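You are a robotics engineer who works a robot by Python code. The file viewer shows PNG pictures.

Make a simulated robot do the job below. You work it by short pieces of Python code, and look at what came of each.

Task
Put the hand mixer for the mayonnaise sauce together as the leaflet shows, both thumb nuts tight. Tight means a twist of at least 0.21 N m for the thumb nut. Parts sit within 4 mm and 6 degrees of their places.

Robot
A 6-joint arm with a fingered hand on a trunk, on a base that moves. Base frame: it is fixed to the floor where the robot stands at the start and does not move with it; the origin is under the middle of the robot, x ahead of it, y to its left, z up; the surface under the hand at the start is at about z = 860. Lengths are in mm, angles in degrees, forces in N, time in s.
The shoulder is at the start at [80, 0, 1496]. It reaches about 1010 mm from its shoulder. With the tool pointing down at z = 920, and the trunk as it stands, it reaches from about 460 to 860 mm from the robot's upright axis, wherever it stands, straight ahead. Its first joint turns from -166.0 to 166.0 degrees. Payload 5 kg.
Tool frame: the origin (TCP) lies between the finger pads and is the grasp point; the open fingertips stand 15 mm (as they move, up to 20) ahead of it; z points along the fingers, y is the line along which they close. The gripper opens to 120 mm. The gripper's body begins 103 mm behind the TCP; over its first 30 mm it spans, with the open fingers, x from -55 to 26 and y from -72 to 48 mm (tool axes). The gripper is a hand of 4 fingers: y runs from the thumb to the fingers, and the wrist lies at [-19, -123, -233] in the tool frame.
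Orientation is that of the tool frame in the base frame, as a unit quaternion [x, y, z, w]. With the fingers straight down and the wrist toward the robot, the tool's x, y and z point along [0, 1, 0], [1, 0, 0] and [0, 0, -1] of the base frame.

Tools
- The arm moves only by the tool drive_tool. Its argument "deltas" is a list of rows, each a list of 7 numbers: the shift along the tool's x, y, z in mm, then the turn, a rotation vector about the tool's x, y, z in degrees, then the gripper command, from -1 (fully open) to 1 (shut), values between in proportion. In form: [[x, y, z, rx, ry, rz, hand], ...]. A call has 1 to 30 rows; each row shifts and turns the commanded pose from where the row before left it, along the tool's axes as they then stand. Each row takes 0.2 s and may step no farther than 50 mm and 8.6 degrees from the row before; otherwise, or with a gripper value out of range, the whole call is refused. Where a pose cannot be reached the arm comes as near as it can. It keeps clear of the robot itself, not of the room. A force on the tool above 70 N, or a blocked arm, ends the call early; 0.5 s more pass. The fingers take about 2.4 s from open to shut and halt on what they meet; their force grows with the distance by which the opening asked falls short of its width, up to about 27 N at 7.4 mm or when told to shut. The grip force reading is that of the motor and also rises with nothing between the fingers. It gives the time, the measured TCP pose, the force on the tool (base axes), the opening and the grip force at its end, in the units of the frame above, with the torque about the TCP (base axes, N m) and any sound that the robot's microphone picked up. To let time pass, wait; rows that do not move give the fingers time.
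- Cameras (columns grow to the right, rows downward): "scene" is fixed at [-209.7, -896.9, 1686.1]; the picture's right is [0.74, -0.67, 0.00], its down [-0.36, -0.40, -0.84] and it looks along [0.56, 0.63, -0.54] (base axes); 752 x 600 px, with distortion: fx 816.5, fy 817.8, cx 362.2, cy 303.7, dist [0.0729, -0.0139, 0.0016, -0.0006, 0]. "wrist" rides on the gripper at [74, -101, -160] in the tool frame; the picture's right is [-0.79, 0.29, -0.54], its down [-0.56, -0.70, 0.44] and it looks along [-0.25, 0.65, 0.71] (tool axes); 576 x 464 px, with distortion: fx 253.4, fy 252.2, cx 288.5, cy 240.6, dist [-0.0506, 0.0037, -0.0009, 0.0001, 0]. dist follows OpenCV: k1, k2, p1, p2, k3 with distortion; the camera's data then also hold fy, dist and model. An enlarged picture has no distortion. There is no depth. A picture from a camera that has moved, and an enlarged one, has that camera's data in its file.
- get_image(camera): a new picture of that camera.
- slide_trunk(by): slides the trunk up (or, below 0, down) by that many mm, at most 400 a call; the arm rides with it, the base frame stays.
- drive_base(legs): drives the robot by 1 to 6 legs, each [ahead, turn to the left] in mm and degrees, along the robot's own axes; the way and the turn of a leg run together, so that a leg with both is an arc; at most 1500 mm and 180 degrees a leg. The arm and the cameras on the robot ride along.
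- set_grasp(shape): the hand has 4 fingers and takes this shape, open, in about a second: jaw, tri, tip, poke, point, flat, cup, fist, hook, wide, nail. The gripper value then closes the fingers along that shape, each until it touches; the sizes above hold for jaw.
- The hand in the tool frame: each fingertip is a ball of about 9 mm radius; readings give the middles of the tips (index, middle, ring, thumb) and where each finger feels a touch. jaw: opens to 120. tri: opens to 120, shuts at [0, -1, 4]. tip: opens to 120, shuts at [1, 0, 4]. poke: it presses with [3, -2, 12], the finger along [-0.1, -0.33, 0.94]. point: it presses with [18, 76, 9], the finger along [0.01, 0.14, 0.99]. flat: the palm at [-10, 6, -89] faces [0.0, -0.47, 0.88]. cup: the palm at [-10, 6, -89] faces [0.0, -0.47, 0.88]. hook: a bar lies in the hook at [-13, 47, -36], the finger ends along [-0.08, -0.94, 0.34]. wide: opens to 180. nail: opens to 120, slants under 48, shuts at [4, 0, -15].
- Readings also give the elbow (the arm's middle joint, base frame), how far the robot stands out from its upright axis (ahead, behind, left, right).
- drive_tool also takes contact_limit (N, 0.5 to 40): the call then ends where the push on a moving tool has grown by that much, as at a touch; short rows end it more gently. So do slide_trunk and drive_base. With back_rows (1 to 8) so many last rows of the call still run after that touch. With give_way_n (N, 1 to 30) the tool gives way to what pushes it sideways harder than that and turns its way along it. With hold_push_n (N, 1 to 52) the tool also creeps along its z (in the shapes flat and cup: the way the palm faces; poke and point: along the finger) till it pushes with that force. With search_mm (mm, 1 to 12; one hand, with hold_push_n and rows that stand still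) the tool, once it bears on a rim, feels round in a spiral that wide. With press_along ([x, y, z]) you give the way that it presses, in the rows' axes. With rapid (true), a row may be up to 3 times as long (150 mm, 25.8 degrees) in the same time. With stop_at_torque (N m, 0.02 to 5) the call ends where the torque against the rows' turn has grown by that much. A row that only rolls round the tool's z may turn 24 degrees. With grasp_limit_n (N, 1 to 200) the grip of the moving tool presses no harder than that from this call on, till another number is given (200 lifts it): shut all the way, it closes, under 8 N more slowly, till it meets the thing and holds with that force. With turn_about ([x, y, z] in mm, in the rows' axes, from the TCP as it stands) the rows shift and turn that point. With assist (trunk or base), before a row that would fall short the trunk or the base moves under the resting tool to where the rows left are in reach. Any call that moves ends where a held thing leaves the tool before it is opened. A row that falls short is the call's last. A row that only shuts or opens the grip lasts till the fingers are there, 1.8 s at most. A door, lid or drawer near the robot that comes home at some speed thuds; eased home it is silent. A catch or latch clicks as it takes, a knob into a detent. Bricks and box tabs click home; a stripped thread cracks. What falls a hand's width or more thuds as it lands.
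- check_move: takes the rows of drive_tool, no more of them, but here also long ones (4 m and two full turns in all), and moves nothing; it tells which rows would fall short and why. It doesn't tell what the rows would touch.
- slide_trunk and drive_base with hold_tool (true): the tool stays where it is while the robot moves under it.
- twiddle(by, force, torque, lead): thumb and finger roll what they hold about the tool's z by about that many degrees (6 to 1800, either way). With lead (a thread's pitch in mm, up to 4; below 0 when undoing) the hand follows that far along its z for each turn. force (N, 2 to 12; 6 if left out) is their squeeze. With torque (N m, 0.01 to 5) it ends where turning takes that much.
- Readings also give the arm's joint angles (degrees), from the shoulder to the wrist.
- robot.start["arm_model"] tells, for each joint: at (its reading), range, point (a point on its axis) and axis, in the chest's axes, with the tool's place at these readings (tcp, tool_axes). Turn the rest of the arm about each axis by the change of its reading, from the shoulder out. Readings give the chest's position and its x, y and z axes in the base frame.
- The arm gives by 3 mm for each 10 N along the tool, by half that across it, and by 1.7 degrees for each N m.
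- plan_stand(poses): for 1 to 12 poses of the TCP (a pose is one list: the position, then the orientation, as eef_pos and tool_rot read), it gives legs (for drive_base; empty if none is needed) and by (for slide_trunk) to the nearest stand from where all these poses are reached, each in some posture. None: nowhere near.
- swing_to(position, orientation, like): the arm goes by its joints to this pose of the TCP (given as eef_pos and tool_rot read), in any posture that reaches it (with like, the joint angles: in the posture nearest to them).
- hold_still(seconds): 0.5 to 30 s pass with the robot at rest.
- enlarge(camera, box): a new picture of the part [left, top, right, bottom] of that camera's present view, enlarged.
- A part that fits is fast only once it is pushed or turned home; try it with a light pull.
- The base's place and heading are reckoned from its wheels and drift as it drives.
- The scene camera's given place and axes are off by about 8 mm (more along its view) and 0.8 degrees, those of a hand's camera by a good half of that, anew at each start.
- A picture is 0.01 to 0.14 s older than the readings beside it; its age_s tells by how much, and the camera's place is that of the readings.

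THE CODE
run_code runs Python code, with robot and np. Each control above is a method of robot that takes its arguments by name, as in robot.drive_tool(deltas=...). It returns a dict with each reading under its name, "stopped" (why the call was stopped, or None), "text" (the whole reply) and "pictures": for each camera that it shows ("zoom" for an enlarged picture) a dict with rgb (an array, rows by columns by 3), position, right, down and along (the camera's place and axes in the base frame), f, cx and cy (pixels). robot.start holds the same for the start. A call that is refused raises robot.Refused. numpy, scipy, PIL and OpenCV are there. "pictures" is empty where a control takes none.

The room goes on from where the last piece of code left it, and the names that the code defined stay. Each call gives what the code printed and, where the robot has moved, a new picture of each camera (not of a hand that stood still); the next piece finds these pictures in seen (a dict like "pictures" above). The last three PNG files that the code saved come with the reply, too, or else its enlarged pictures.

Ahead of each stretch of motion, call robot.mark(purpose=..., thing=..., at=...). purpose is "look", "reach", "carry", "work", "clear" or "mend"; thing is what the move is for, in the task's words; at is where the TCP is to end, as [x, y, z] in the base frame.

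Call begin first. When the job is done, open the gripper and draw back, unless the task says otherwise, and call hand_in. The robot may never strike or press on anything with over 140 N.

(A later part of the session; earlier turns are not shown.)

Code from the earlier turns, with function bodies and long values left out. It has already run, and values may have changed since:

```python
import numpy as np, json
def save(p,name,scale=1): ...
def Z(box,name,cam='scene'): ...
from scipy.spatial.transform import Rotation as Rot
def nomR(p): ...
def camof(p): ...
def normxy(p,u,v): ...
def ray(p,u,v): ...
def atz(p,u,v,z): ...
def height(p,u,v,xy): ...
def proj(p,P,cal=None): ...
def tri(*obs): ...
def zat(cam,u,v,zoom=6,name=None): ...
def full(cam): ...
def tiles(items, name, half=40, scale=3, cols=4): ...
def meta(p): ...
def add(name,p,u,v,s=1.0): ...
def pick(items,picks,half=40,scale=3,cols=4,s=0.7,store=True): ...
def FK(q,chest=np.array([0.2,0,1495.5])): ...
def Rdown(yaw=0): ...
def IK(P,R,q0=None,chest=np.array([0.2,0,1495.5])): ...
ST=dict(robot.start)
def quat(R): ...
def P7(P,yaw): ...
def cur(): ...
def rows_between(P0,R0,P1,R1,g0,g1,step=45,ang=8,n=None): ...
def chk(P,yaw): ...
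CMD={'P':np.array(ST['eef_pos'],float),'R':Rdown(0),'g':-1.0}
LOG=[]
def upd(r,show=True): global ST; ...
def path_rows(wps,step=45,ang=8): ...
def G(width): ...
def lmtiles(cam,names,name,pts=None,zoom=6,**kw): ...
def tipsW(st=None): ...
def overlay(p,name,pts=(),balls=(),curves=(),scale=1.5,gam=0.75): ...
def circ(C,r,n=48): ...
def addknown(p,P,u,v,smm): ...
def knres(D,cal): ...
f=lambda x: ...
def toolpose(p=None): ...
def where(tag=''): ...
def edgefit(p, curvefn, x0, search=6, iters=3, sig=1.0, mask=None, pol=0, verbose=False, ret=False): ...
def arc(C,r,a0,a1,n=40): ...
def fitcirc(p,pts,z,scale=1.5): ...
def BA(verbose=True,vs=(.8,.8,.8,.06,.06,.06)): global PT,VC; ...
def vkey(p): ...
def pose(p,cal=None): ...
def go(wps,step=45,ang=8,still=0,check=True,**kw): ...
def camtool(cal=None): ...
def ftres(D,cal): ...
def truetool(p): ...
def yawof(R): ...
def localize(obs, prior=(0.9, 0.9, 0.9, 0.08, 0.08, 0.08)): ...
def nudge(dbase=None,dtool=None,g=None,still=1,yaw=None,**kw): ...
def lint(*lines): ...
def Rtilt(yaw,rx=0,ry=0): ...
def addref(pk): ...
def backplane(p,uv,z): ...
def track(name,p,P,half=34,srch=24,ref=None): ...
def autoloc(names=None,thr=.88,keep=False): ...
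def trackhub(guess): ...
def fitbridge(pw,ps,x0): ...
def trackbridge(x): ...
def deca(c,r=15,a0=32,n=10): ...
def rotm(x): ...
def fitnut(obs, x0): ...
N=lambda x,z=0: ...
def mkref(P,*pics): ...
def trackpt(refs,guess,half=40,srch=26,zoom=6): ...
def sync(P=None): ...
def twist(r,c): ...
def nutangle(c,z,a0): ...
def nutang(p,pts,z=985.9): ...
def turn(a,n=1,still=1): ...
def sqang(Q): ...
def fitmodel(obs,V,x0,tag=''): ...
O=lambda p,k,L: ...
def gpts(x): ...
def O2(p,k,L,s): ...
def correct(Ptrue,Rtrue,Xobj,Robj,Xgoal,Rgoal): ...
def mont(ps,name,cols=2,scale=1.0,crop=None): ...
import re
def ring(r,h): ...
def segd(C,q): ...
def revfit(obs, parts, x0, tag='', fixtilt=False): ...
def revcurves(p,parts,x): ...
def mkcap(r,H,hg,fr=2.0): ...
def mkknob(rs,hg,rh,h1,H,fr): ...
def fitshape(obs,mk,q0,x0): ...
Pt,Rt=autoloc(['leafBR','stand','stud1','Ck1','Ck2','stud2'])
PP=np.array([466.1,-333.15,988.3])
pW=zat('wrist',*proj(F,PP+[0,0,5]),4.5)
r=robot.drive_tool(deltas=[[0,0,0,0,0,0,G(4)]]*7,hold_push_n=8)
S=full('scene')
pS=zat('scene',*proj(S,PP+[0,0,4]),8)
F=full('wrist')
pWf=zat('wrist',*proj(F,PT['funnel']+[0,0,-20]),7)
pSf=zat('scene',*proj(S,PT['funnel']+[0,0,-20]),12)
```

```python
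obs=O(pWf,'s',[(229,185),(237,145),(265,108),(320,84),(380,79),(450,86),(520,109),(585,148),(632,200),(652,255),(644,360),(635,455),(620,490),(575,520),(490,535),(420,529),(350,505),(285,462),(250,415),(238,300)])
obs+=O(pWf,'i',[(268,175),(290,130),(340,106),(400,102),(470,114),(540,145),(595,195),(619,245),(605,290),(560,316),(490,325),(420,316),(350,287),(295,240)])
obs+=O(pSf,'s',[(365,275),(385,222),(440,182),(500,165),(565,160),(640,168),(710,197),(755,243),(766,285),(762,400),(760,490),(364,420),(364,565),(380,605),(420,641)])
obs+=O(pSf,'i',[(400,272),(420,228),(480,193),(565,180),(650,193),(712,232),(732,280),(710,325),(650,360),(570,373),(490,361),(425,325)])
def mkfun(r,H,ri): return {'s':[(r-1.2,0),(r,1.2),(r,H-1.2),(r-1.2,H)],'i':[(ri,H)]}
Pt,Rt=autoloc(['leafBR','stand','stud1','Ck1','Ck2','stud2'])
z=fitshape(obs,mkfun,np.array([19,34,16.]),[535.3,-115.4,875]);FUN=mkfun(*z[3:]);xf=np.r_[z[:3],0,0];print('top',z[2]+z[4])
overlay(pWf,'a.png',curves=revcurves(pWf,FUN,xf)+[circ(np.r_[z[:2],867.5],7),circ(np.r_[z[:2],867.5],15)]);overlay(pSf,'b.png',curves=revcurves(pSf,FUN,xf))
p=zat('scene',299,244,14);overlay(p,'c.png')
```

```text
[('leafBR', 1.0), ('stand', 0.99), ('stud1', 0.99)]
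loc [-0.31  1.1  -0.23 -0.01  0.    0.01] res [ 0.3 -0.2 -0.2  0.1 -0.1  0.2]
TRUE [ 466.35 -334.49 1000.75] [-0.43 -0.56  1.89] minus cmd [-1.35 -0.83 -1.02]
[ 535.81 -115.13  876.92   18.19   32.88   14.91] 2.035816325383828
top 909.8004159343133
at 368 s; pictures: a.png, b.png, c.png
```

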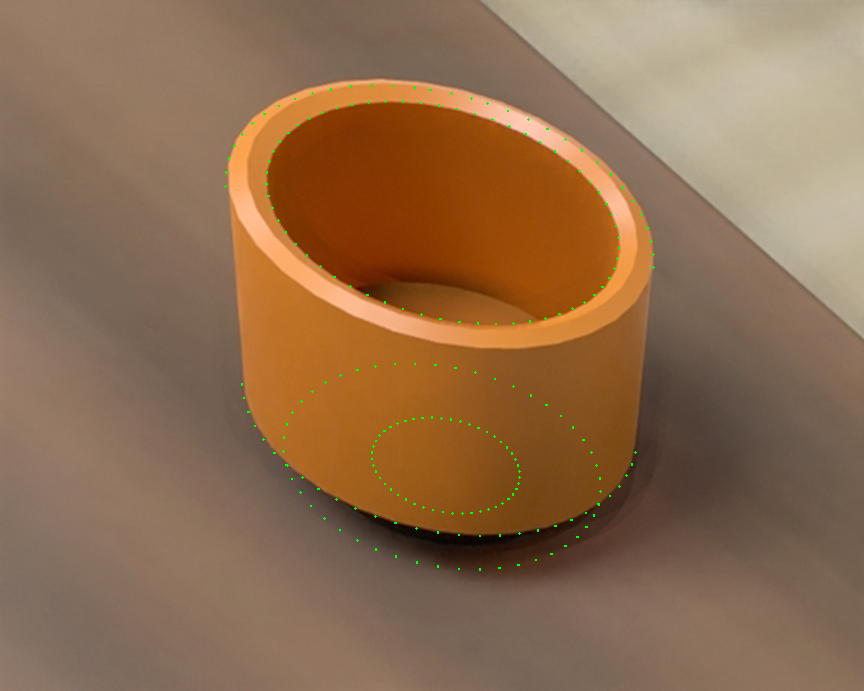

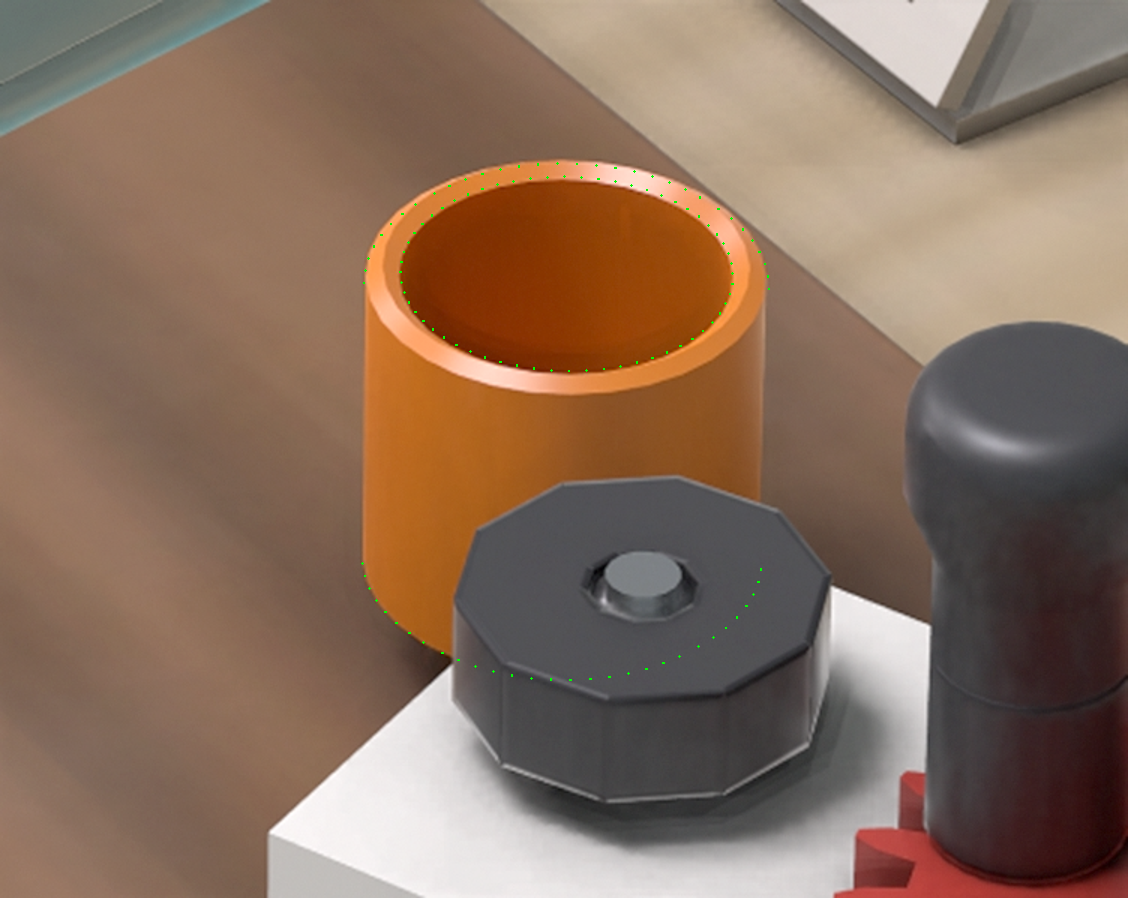

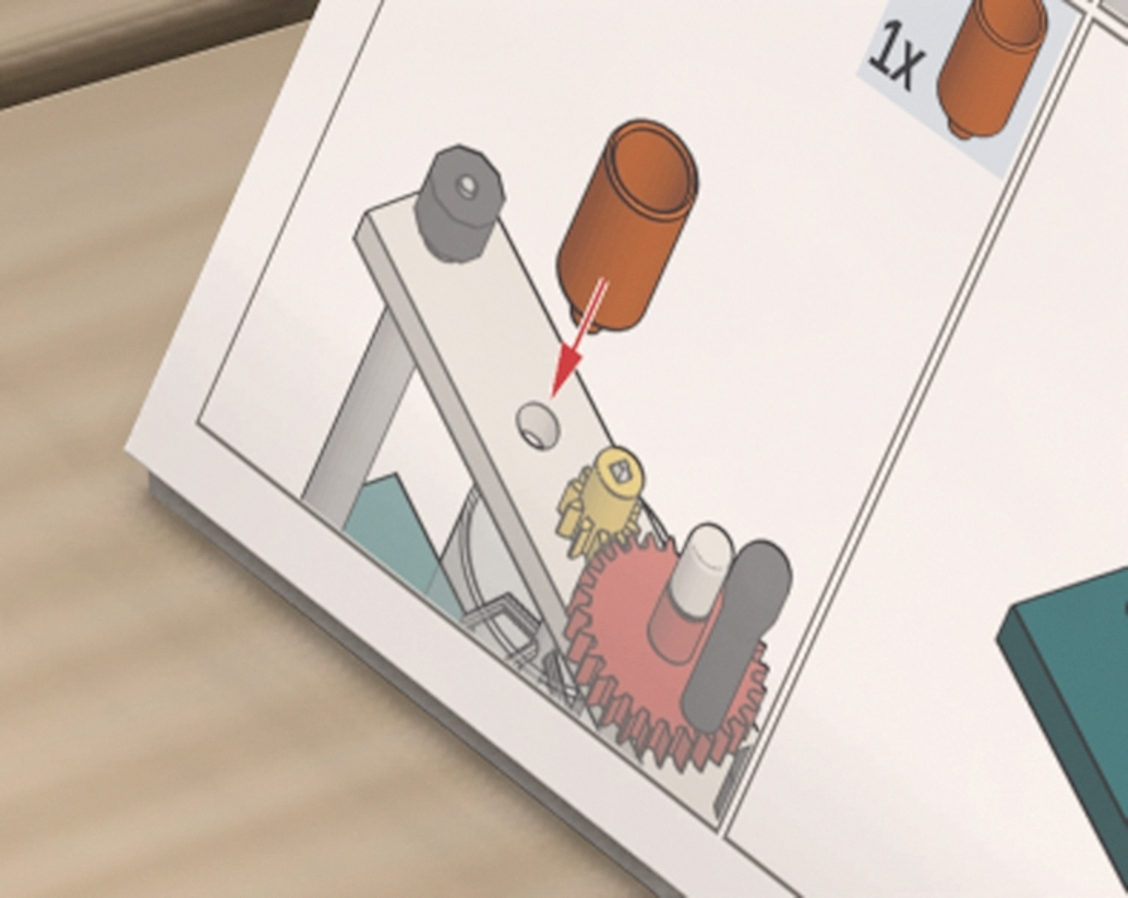

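```python
CMD['P']=CMD['P']+[0,0,-2.0];CMD['g']=G(4)
robot.mark(purpose='reach',thing='orange cup',at=[536.3,-115.8,903])
r=go([(CMD['P']+[0,0,14],None,G(4),14),(np.array([478,-325,1044.]),3,G(20),30),(np.array([512,-255,1045.]),6,G(40),42),(np.array([534,-145,1003.]),9,G(54),42),(np.array([537.3,-115.6,958.]),10,G(54),30),(np.array([537.3,-115.6,929.]),10,G(52),15)],still=2)
Pt,Rt=autoloc(['leafBR','leafBL','stand'])
F=full('wrist');S=full('scene')
pW=zat('wrist',*proj(F,PT['funnel']+[0,0,-12]),4)
pS=zat('scene',*proj(S,PT['funnel']+[0,0,-4]),8)
balls=[(Pt+Rt@np.array(t),9) for i,t in enumerate(ST['fingertips']) if i in(0,3)]
FUN=mkfun(18.05,33.0,14.9);xf=np.array([535.65,-115.2,876.7,0,0])
print(Pt,'cup top in tool',Rt.T@(xf[:3]+[0,0,33]-Pt))
overlay(pW,'a.png',curves=revcurves(pW,FUN,xf),balls=balls);overlay(pS,'b.png',curves=revcurves(pS,FUN,xf),balls=balls)
```

```text
clock: 371.2 | eef_pos: [536.5, -115.2, 924.7] | contact_force: [0.7, -0.3, 0.1] | mean force: [0.64, -0.01, -0.1] | ft_torque: [-0.02, 0.05, -0.02] | gripper_width: 50.6 | grip_force: 0.1 | shape: tip | fingertips: [[-0.6, 34.9, 5.0], [-10.9, -4.1, -55.0], [-33.1, -9.2, -65.8], [0.1, -36.3, 2.9]] | joint angles: [24.6, 2.2, 0.0, 116.2, 19.7, -86.7, -30.2] | joints allow a turn about the tool's z of: [100.0, -60.0] | chest position: [-0.5, 0.4, 1435.2]
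  yaw/tilt [-0.41  0.08  9.98]
[]
[ 535.49 -114.5   924.56] cup top in tool [-0.61  0.03 14.87]
at 371 s; pictures: scene, wrist, a.png, b.png
```

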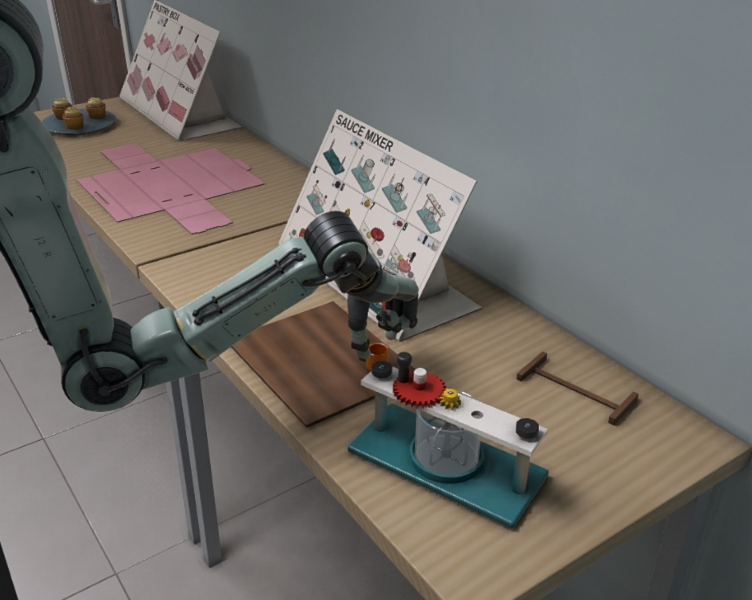

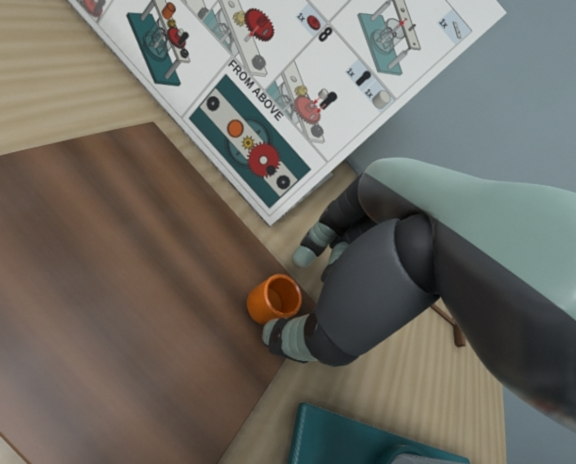

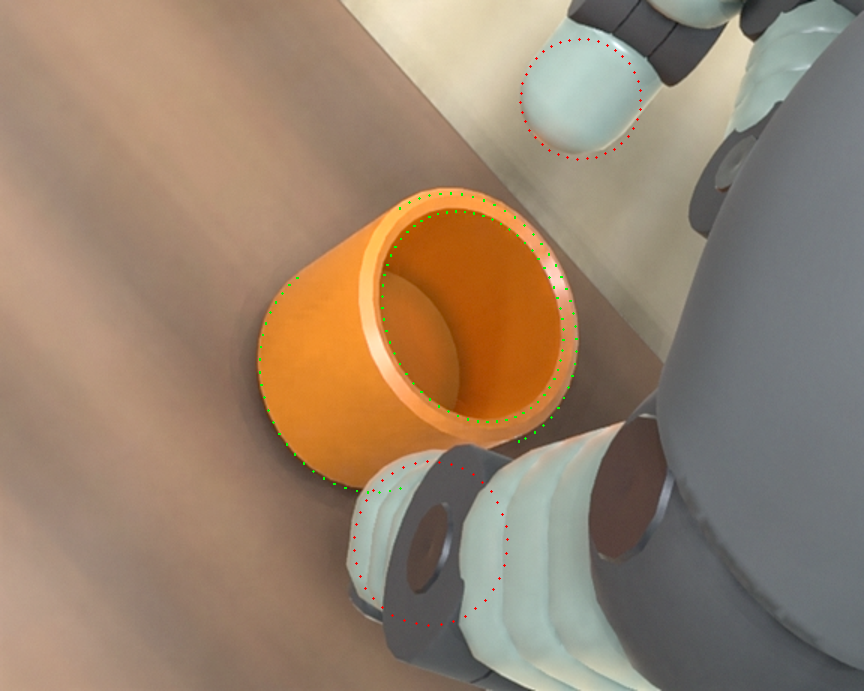

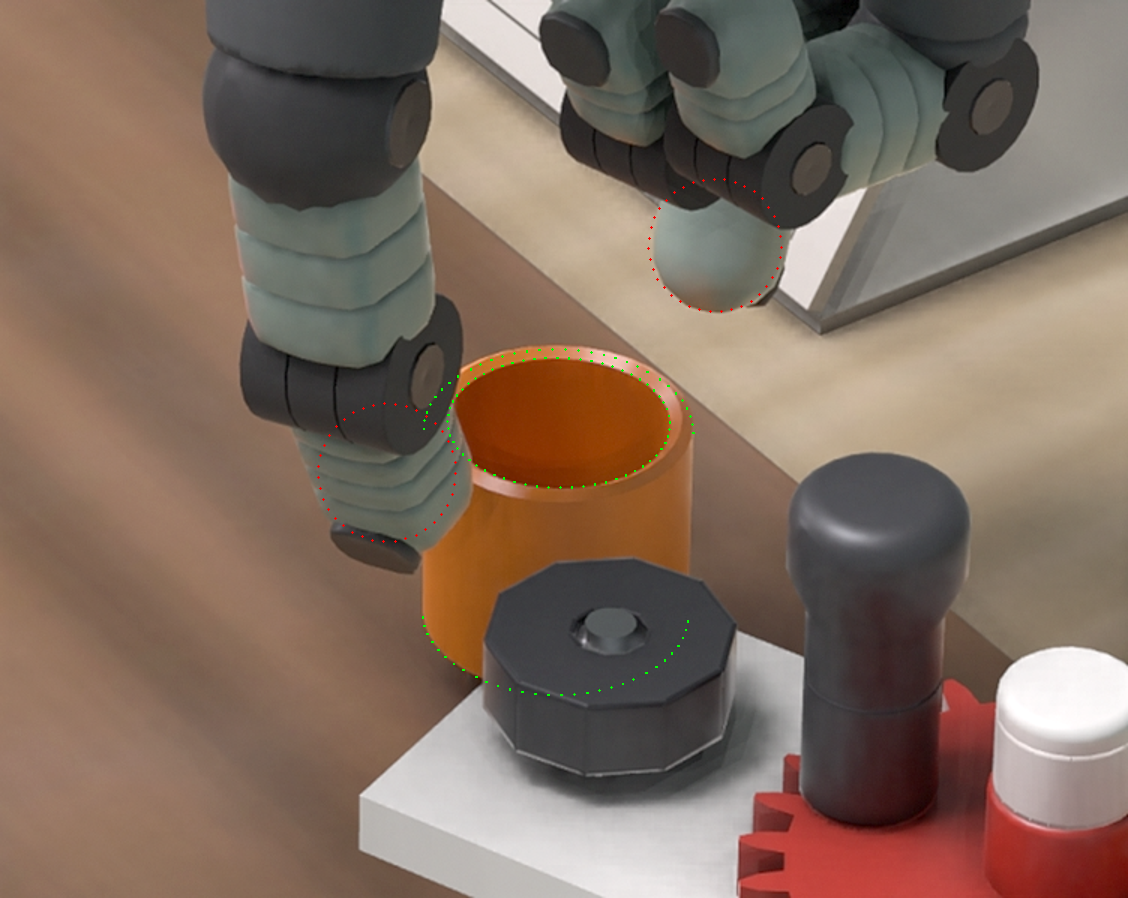

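```python
r=go([(CMD['P']+[1.0,-0.7,-9],None,G(50),9),(CMD['P']+[1.0,-0.7,-22.5],None,G(47),5)],still=1,contact_limit=2.5)
F=full('wrist');Pt,Rt=truetool(F);print(Pt,'cup top in tool',Rt.T@(xf[:3]+[0,0,33]-Pt))
if not r['stopped']:
    r=robot.drive_tool(deltas=[[0,0,0,0,0,0,1.]]*6,grasp_limit_n=9);upd(r);CMD['g']=1.
F=full('wrist');S=full('scene')
pW=zat('wrist',*proj(F,PT['funnel']+[0,0,-12]),4)
pS=zat('scene',*proj(S,PT['funnel']+[0,0,-4]),8)
overlay(pW,'a.png',curves=revcurves(pW,FUN,xf));overlay(pS,'b.png',curves=revcurves(pS,FUN,xf))
```

```text
clock: 372.8 | eef_pos: [534.9, -116.7, 901.5] | contact_force: [0.4, -0.2, -0.1] | ft_torque: [0.03, 0.02, 0.01] | gripper_width: 47.5 | grip_force: 0.0 | shape: tip | fingertips: [[-0.1, 32.8, 4.6], [-10.9, -4.1, -55.0], [-33.1, -9.2, -65.8], [0.0, -33.8, 2.8]] | joint angles: [24.8, 1.3, 0.0, 113.4, 19.9, -83.2, -31.7] | joints allow a turn about the tool's z of: [110.0, -70.0] | chest position: [-0.6, 0.3, 1435.2]
  yaw/tilt [-0.41  0.08  9.98]
[ 536.36 -117.59  901.87] cup top in tool [ 2.42 -0.3  -7.85]
clock: 375.1 | eef_pos: [535.0, -116.8, 901.6] | contact_force: [-0.2, -0.3, -0.6] | mean force: [-0.15, -0.03, 0.13] | ft_torque: [-0.01, 0.04, 0.0] | gripper_width: 29.2 | grip_force: 8.8 | shape: tip | fingertips: [[1.1, 22.7, 5.4], [-11.6, -3.1, -69.1], [-32.8, -6.4, -76.5], [0.0, -25.9, 3.4]] | touch: [[1.3, 16.2, 4.8], -, -, [0.1, -17.9, 4.2]] | joint angles: [24.8, 1.2, 0.0, 113.4, 19.9, -83.2, -31.7] | joints allow a turn about the tool's z of: [110.0, -70.0] | chest position: [-0.5, 0.2, 1435.2]
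  yaw/tilt [-0.41  0.08  9.98]
at 375 s; pictures: scene, wrist, a.png, b.png
```

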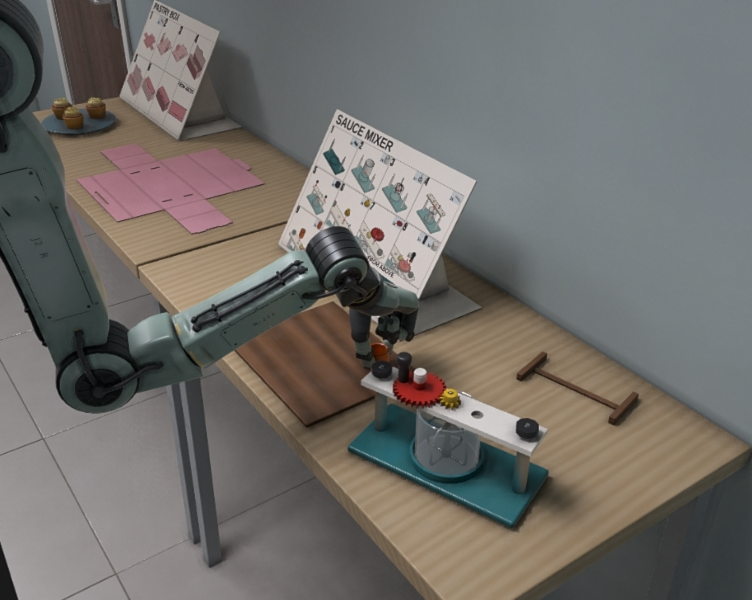

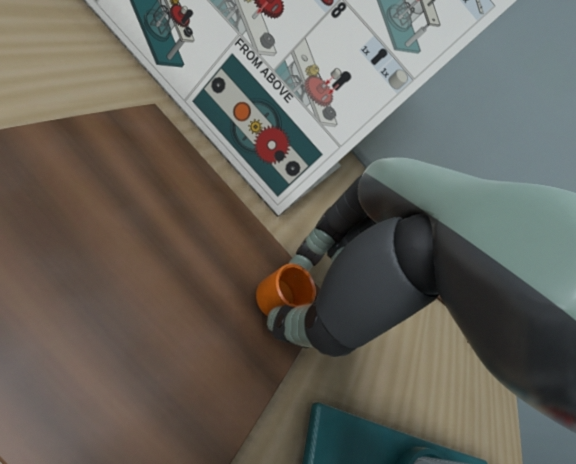

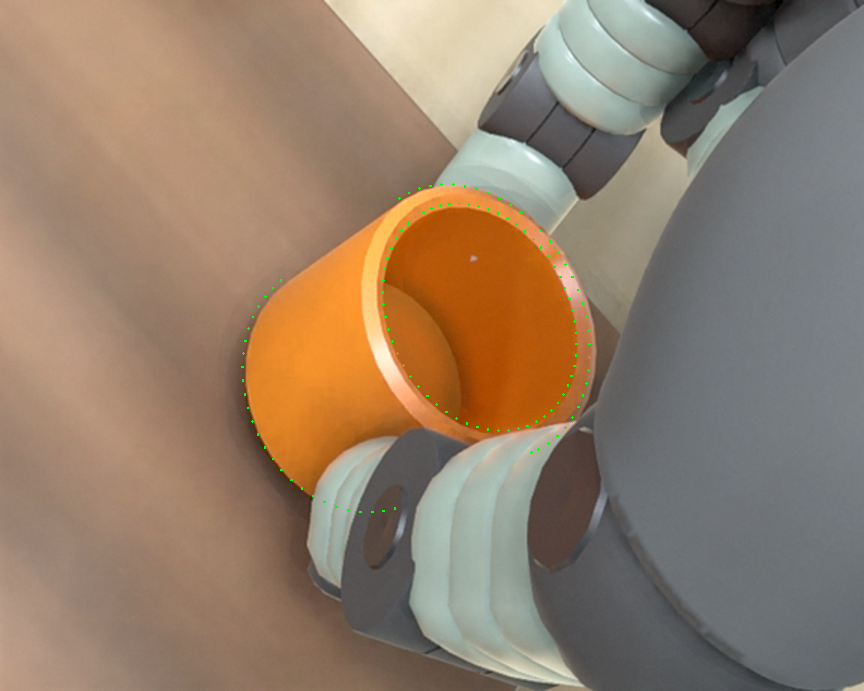

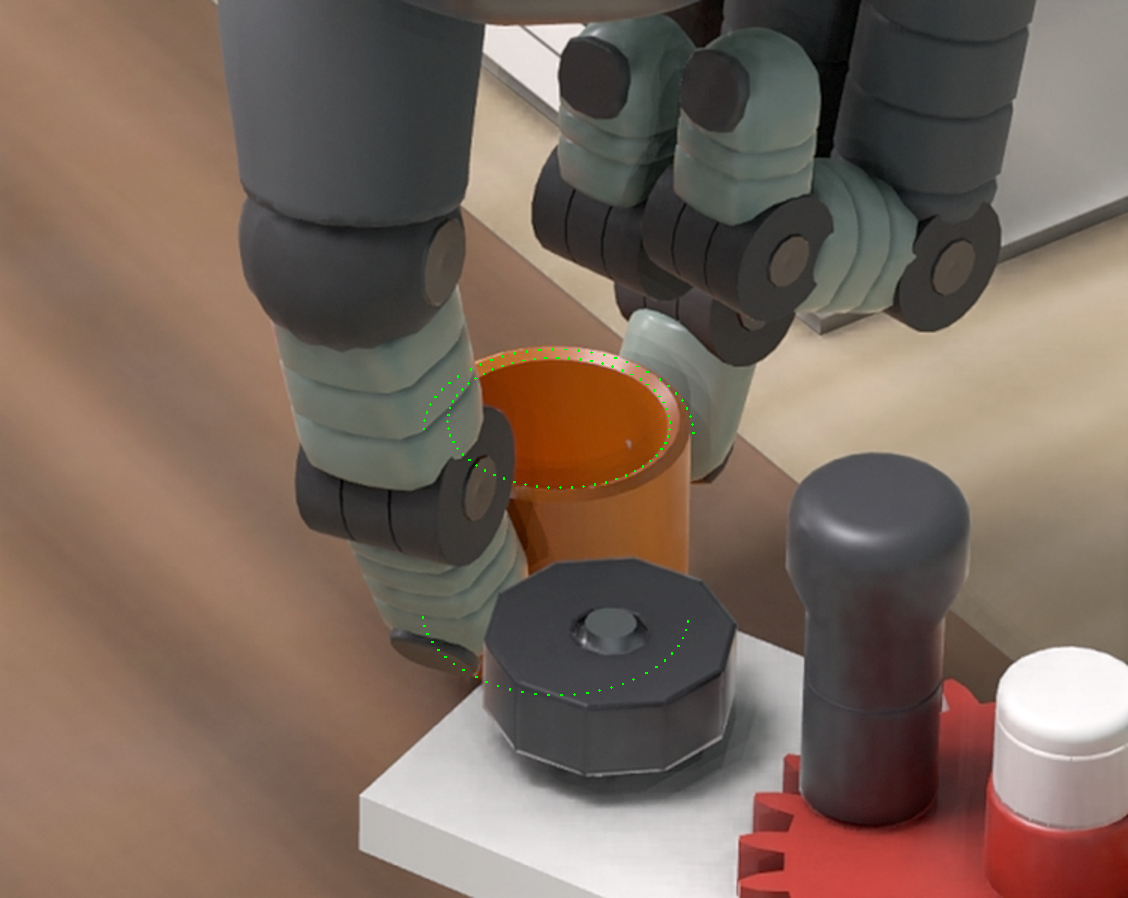

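```python
CMD['P']=CMD['P']+[0,0,-4.0]
robot.mark(purpose='carry',thing='orange cup',at=[476.2,-374.8,996.5])
r=go([(CMD['P']+[0,0,20],None,1.,6)],still=0)
ok=r['grip_force']>4 and r['gripper_width']>25
if ok:
    r=go([(np.array([537,-125,985.]),9,1.,28),(np.array([532,-175,1034.]),8,1.,32),(np.array([516,-300,1036.]),6,1.,38),(np.array([484,-366,1028.]),4,1.,28),(np.array([477.2,-374.5,1014.]),4,1.,9)],still=2)
    Pt,Rt=autoloc(['leafBR','stand','stud1','Ck1','Ck2','stud2'])
F=full('wrist');S=full('scene')
Pt,Rt=truetool(F);Cc=Pt+Rt@np.array([1.8,-.6,25.2]);print(Cc)
pW=zat('wrist',*proj(F,Cc+[0,0,6]),4)
pS=zat('scene',*proj(S,Cc+[0,0,8]),8)
overlay(pW,'a.png');overlay(pS,'b.png')
```

```text
clock: 376.3 | eef_pos: [534.9, -117.2, 922.3] | contact_force: [-0.2, -1.4, 0.0] | ft_torque: [0.02, 0.03, -0.03] | gripper_width: 29.2 | grip_force: 9.2 | shape: tip | fingertips: [[1.1, 22.7, 5.4], [-11.6, -3.1, -69.1], [-32.8, -5.4, -78.3], [0.0, -25.9, 3.4]] | touch: [[0.4, 17.0, 5.8], -, -, [-0.1, -18.3, 3.6]] | joint angles: [24.8, 2.1, 0.0, 115.9, 19.8, -86.3, -30.5] | joints allow a turn about the tool's z of: [100.0, -60.0] | chest position: [-0.7, 0.3, 1435.2]
  yaw/tilt [-0.41 -0.08  9.98]
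clock: 379.7 | eef_pos: [474.2, -374.3, 1014.4] | contact_force: [0.2, -0.6, -0.4] | mean force: [0.02, 0.09, -0.27] | ft_torque: [0.01, 0.0, -0.02] | gripper_width: 30.3 | grip_force: 9.0 | shape: tip | fingertips: [[1.1, 22.7, 5.4], [-11.6, -3.1, -69.1], [-32.8, -5.4, -78.3], [0.8, -24.3, 2.7]] | touch: [[1.2, 17.2, 5.1], -, -, [1.0, -18.5, 3.4]] | joint angles: [55.7, 22.5, 0.0, 104.5, 32.3, -103.8, -45.5] | joints allow a turn about the tool's z of: [120.0, -30.0] | chest position: [-1.2, -1.3, 1435.5]
  yaw/tilt [-0.08  0.08  4.13]
[('leafBR', 0.96), ('stand', 1.0), ('stud1', 0.99)]
loc [-0.25 -0.36  0.17 -0.    0.14 -0.  ] res [ 1.   1.1 -0.3 -1.  -0.3 -0.2]
TRUE [ 474.73 -374.12 1014.02] [-0.22 -0.09  4.12] minus cmd [-2.47  0.38  0.02]
[ 474.04 -372.46  988.82]
at 380 s; pictures: scene, wrist, a.png, b.png
```

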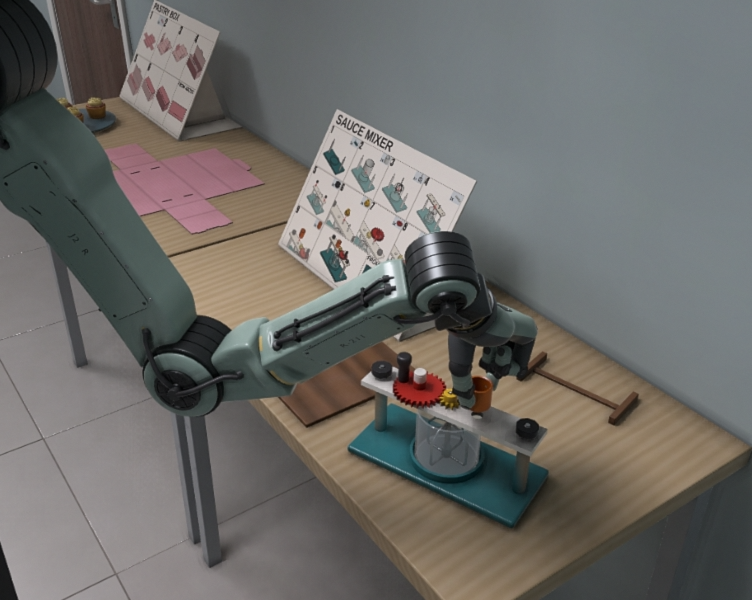

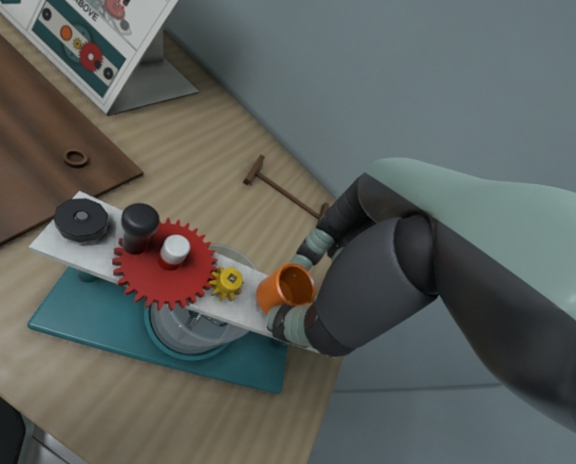

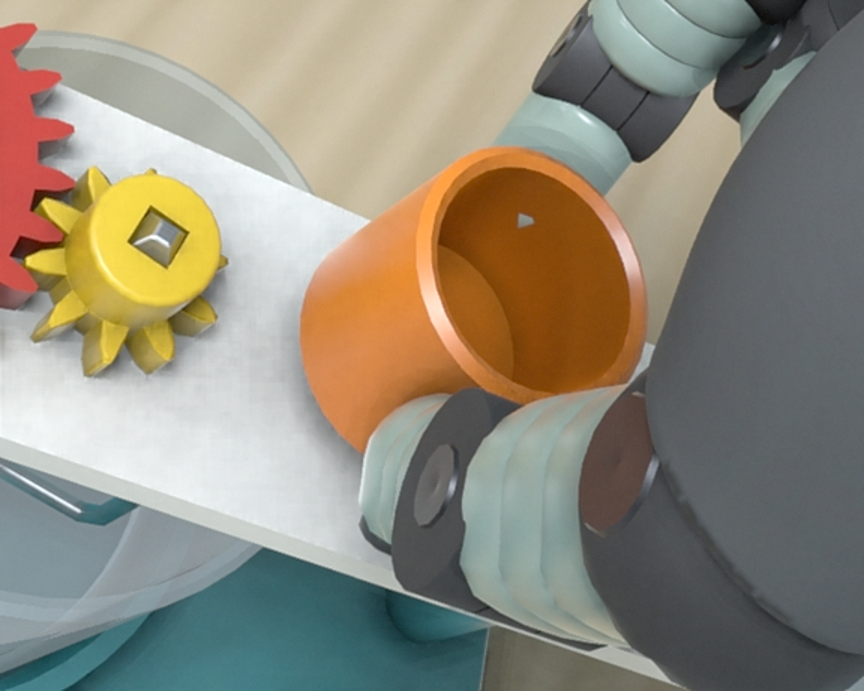

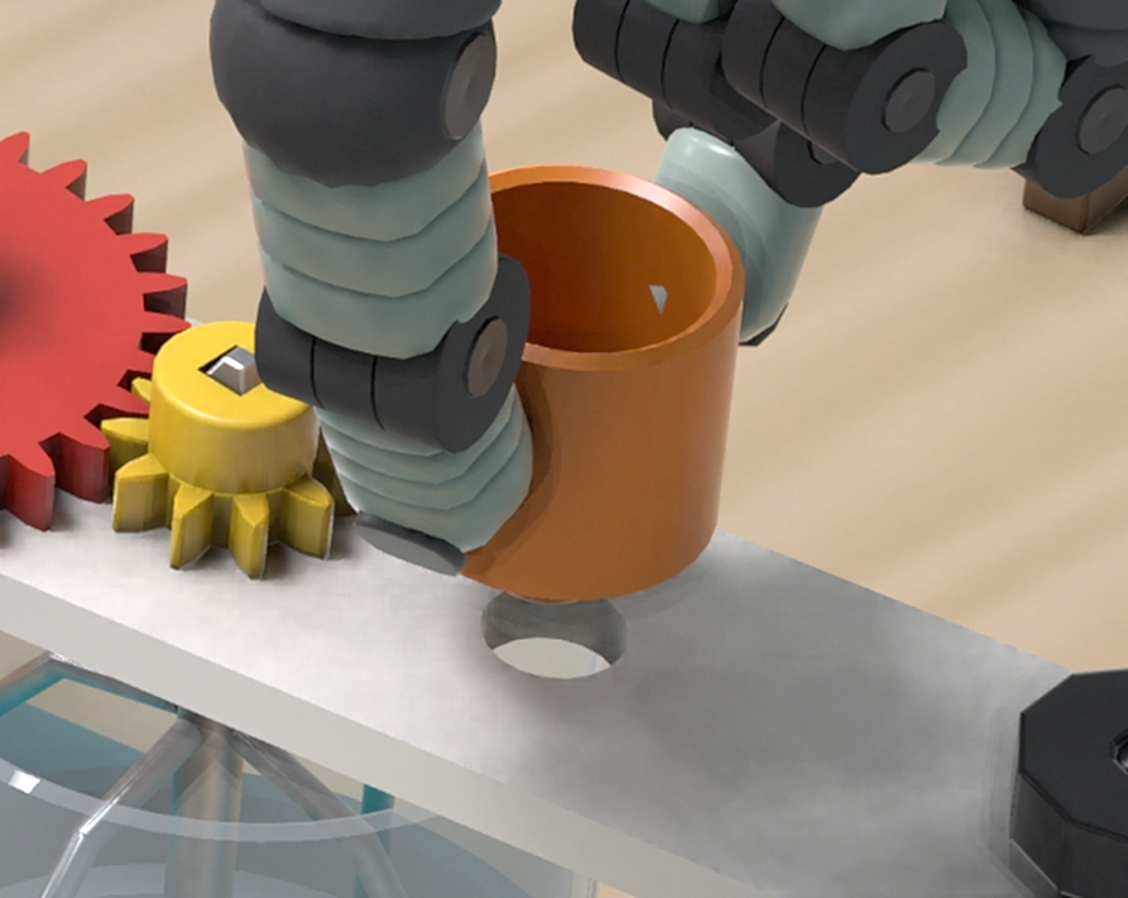

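```python
obs=O(pW,'s',[(301,330),(305,295),(319,266),(360,232),(410,196),(460,159),(490,148),(530,150),(575,172),(615,213),(640,262),(648,310),(641,355),(306,368),(322,410),(345,440)])
obs+=O(pW,'i',[(438,250),(446,207),(467,178),(500,167),(545,175),(590,208),(620,258),(630,310),(620,355),(597,385),(560,395),(510,381),(470,343),(445,297)])
obs+=O(pS,'s',[(495,173),(560,166),(620,172),(680,195),(725,235),(744,280),(737,360),(727,450),(718,525),(700,558),(660,584),(610,598),(520,595),(480,582)])
obs+=O(pS,'i',[(500,190),(560,182),(620,189),(670,211),(705,243),(717,278),(702,313),(660,341),(600,352),(540,346)])
FUN={'s':[(17,0),(18.05,1.0),(18.05,32.2),(17.2,33)],'i':[(14.9,33)]}
xf=revfit(obs,FUN,[474,-372.5,988.8,0,0],'cup')
Ro=Rot.from_rotvec(np.radians([xf[3],xf[4],0])).as_matrix();tipf=xf[:3]+Ro@[0,0,-9.5];print('spout tip',tipf)
HF=np.array([475.43,-373.15,971.25])
sp={'p':[(7,-9.5),(7,0)]}
overlay(pW,'a.png',curves=revcurves(pW,FUN,xf)+[circ(HF,7.7),circ(PP,9)]);overlay(pS,'b.png',curves=revcurves(pS,FUN,xf)+revcurves(pS,sp,xf)+[circ(HF,7.7),circ(PP,9)])
```

```text
cup [ 474.68 -371.84  988.93   -0.12   -0.58] rms 1.11
spout tip [ 474.78 -371.86  979.43]
at 380 s; pictures: a.png, b.png
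```

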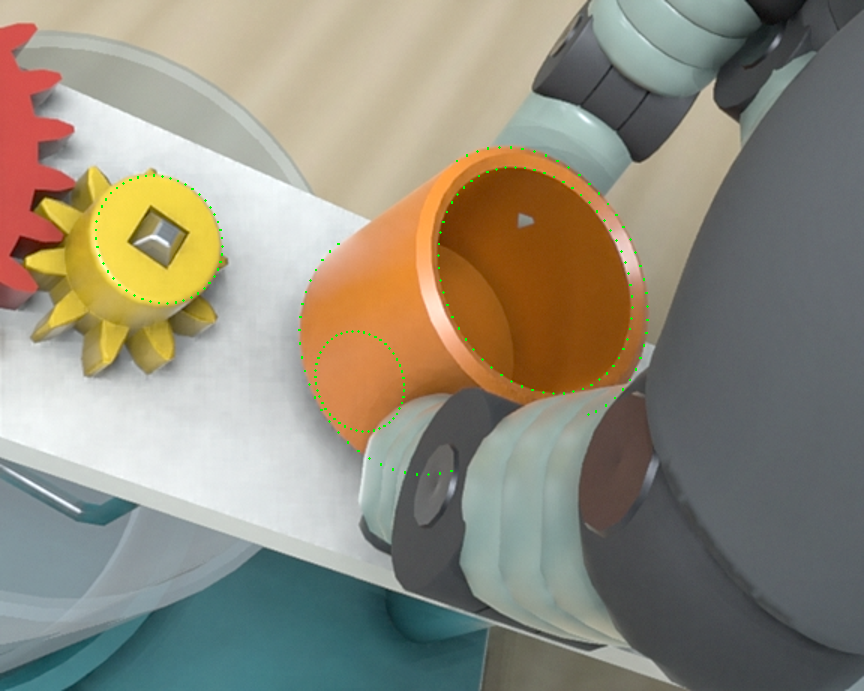

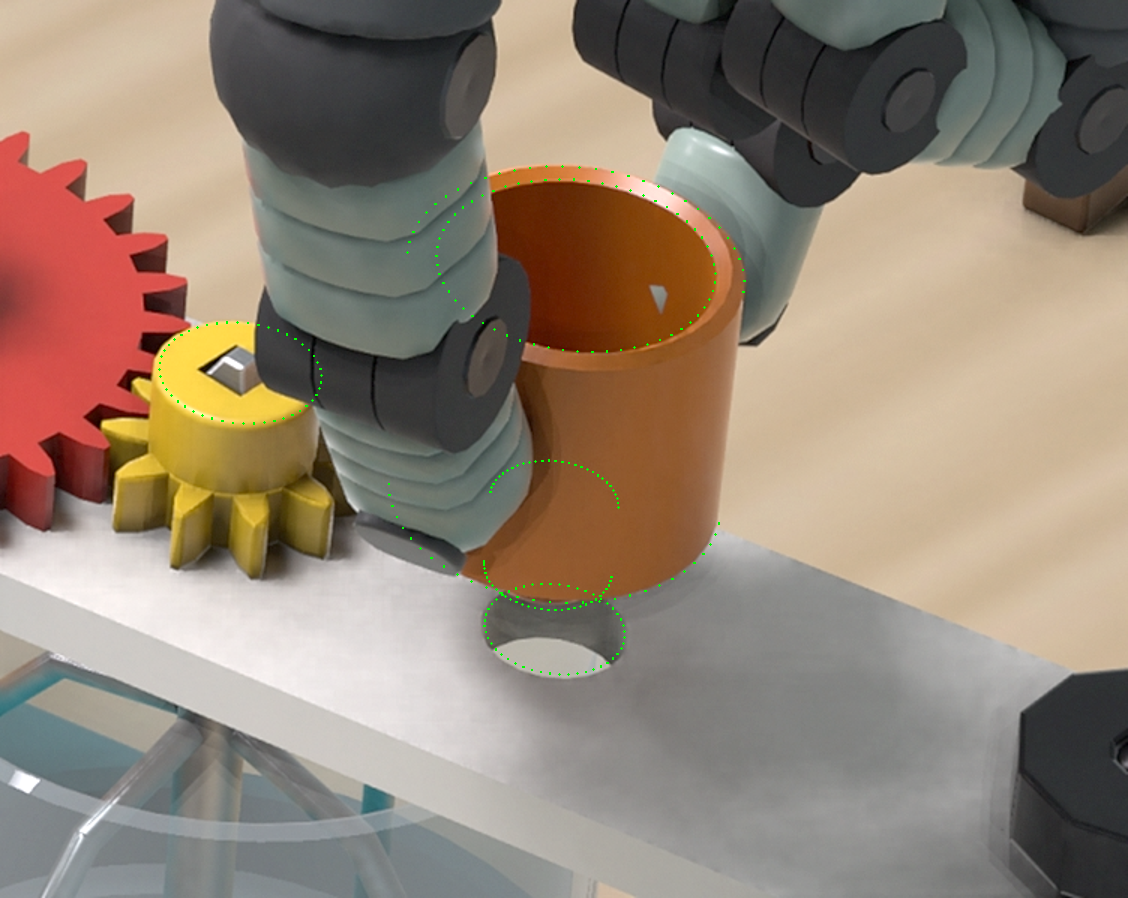

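```python
HF=np.array([475.3,-373.3,971.25])
loc=Rt.T@(xf[:3]-Pt);Rloc=Rt.T@Ro
r=go([(CMD['P']+[0.6,-1.4,-5.0],None,1.,2.0)],still=2,contact_limit=2.5)
Pt,Rt=autoloc(['leafBR','stand','stud1','Ck1','Ck2','stud2'])
F=full('wrist');S=full('scene');Cc=Pt+Rt@loc;xp=np.r_[Cc,np.degrees(Rot.from_matrix(Rt@Rloc).as_rotvec())[:2]];print(xp,'to hole',HF-(Cc+Rt@Rloc@[0,0,-9.5]))
pW=zat('wrist',*proj(F,Cc+[0,0,6]),4)
pS=zat('scene',*proj(S,Cc+[0,0,8]),8)
overlay(pW,'a.png',curves=revcurves(pW,FUN,xp)+[circ(PP,9)]);overlay(pS,'b.png',curves=revcurves(pS,FUN,xp)+[circ(HF,8)])
```

```text
clock: 380.9 | eef_pos: [475.0, -376.2, 1009.8] | contact_force: [-0.2, 0.7, -0.6] | mean force: [0.06, 0.21, -0.06] | ft_torque: [0.01, 0.01, 0.02] | gripper_width: 30.3 | grip_force: 8.7 | shape: tip | fingertips: [[1.1, 22.7, 5.4], [-11.6, -3.1, -69.1], [-32.8, -5.4, -78.3], [0.8, -24.3, 2.7]] | touch: [[0.3, 17.3, 4.7], -, -, [0.7, -17.8, 2.3]] | joint angles: [55.7, 22.3, 0.0, 103.9, 32.2, -103.1, -46.0] | joints allow a turn about the tool's z of: [120.0, -30.0] | chest position: [-1.0, -1.0, 1435.5]
  yaw/tilt [-0.16  0.16  4.13]
[('leafBR', 0.95), ('stand', 0.99), ('stud1', 0.99)]
loc [-0.36  0.89  0.05  0.02  0.07 -0.04] res [ 0.8  0.8 -0.5 -1.  -0.2  0.1]
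TRUE [ 476.24 -374.5  1008.52] [-0.26 -0.07  4.11] minus cmd [-1.56  1.4  -0.48]
[ 476.19 -372.24  983.42   -0.16   -0.57] to hole [-0.98 -1.03 -2.67]
at 381 s; pictures: scene, wrist, a.png, b.png
```

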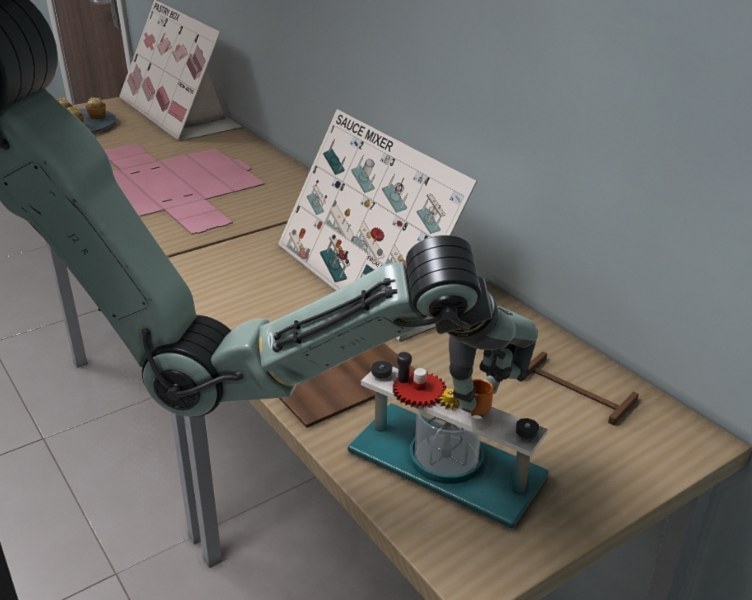

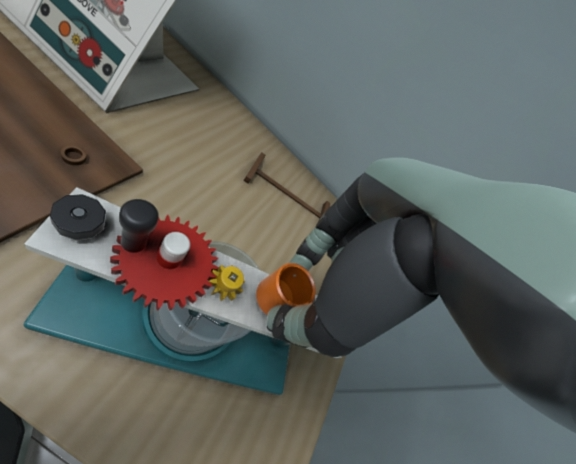

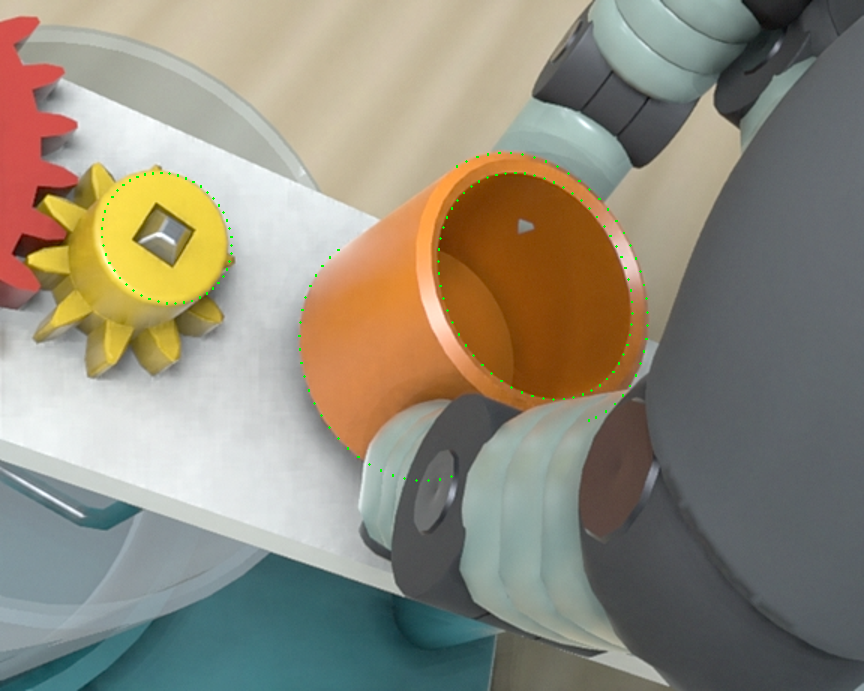

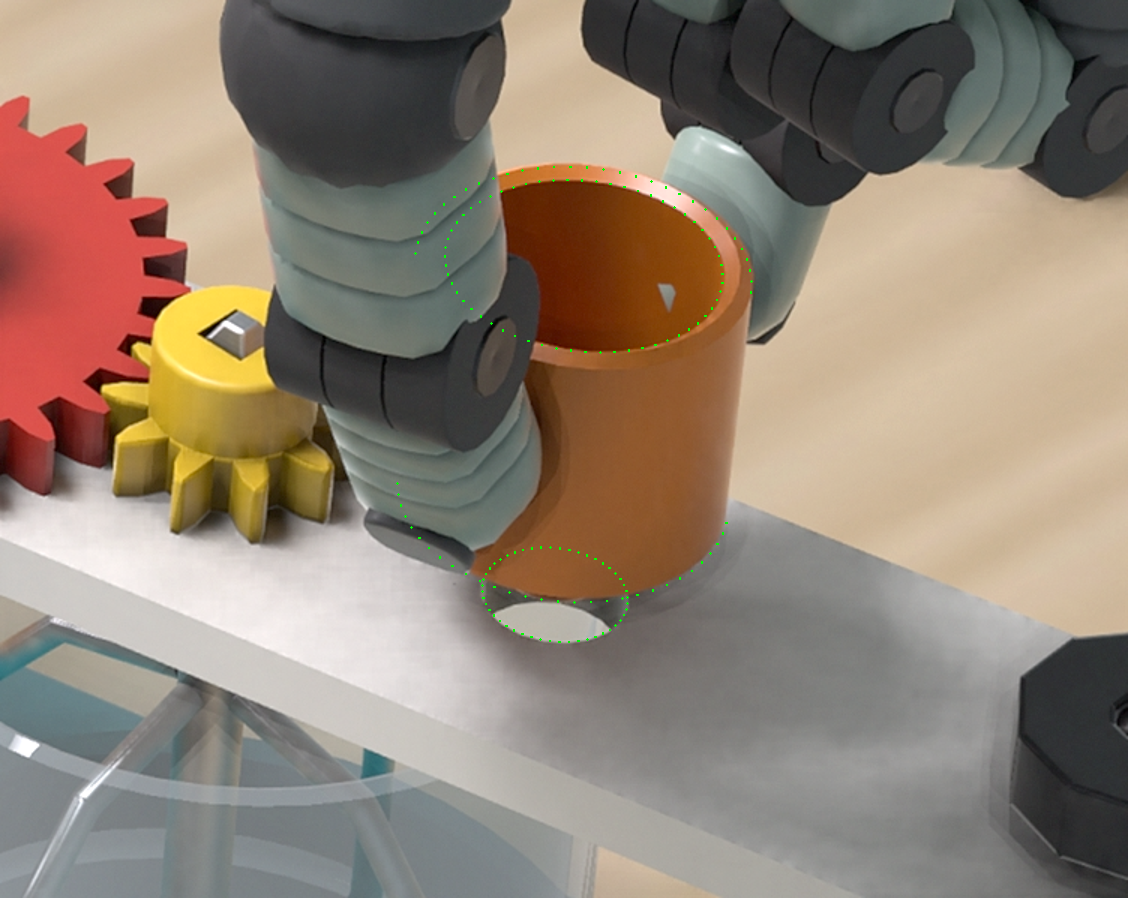

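```python
r=go([(CMD['P']+[-0.8,-0.9,-1.6],None,1.,1.0),(CMD['P']+[-0.8,-0.9,-14.5],None,1.,1.3)],still=1,contact_limit=3)
Pt,Rt=autoloc(['leafBR','stand','stud1','Ck1','Ck2','stud2'])
F=full('wrist');S=full('scene');Cc=Pt+Rt@loc;print(Cc)
xs=np.r_[HF,0,0]
pW=zat('wrist',*proj(F,HF+[0,0,12]),4)
pS=zat('scene',*proj(S,HF+[0,0,12]),8)
overlay(pW,'a.png',curves=revcurves(pW,FUN,xs));overlay(pS,'b.png',curves=revcurves(pS,FUN,xs))
```

```text
clock: 383.9 | eef_pos: [475.8, -376.9, 995.4] | contact_force: [1.4, 0.2, 0.8] | ft_torque: [0.01, -0.04, 0.01] | gripper_width: 31.3 | grip_force: 8.7 | shape: tip | fingertips: [[1.1, 22.7, 5.4], [-11.6, -3.1, -69.1], [-32.8, -5.4, -78.3], [0.4, -25.6, 3.1]] | touch: [[0.5, 16.6, 5.4], -, -, [0.3, -18.0, 4.1]] | joint angles: [55.9, 21.4, 0.0, 102.5, 32.0, -101.3, -47.3] | joints allow a turn about the tool's z of: [120.0, -30.0] | chest position: [-0.8, -0.8, 1435.5]
  yaw/tilt [-0.16  0.    4.13]
[('leafBR', 0.94), ('stand', 0.99), ('stud1', 0.99)]
loc [-0.09 -0.47  0.54  0.09  0.12 -0.04] res [ 1.6  1.3 -1.1 -1.9 -0.3 -0.1]
TRUE [ 475.42 -376.66  995.53] [-0.26 -0.02  4.13] minus cmd [-1.58  0.14  1.03]
[ 475.34 -374.4   970.43]
at 384 s; pictures: scene, wrist, a.png, b.png
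```

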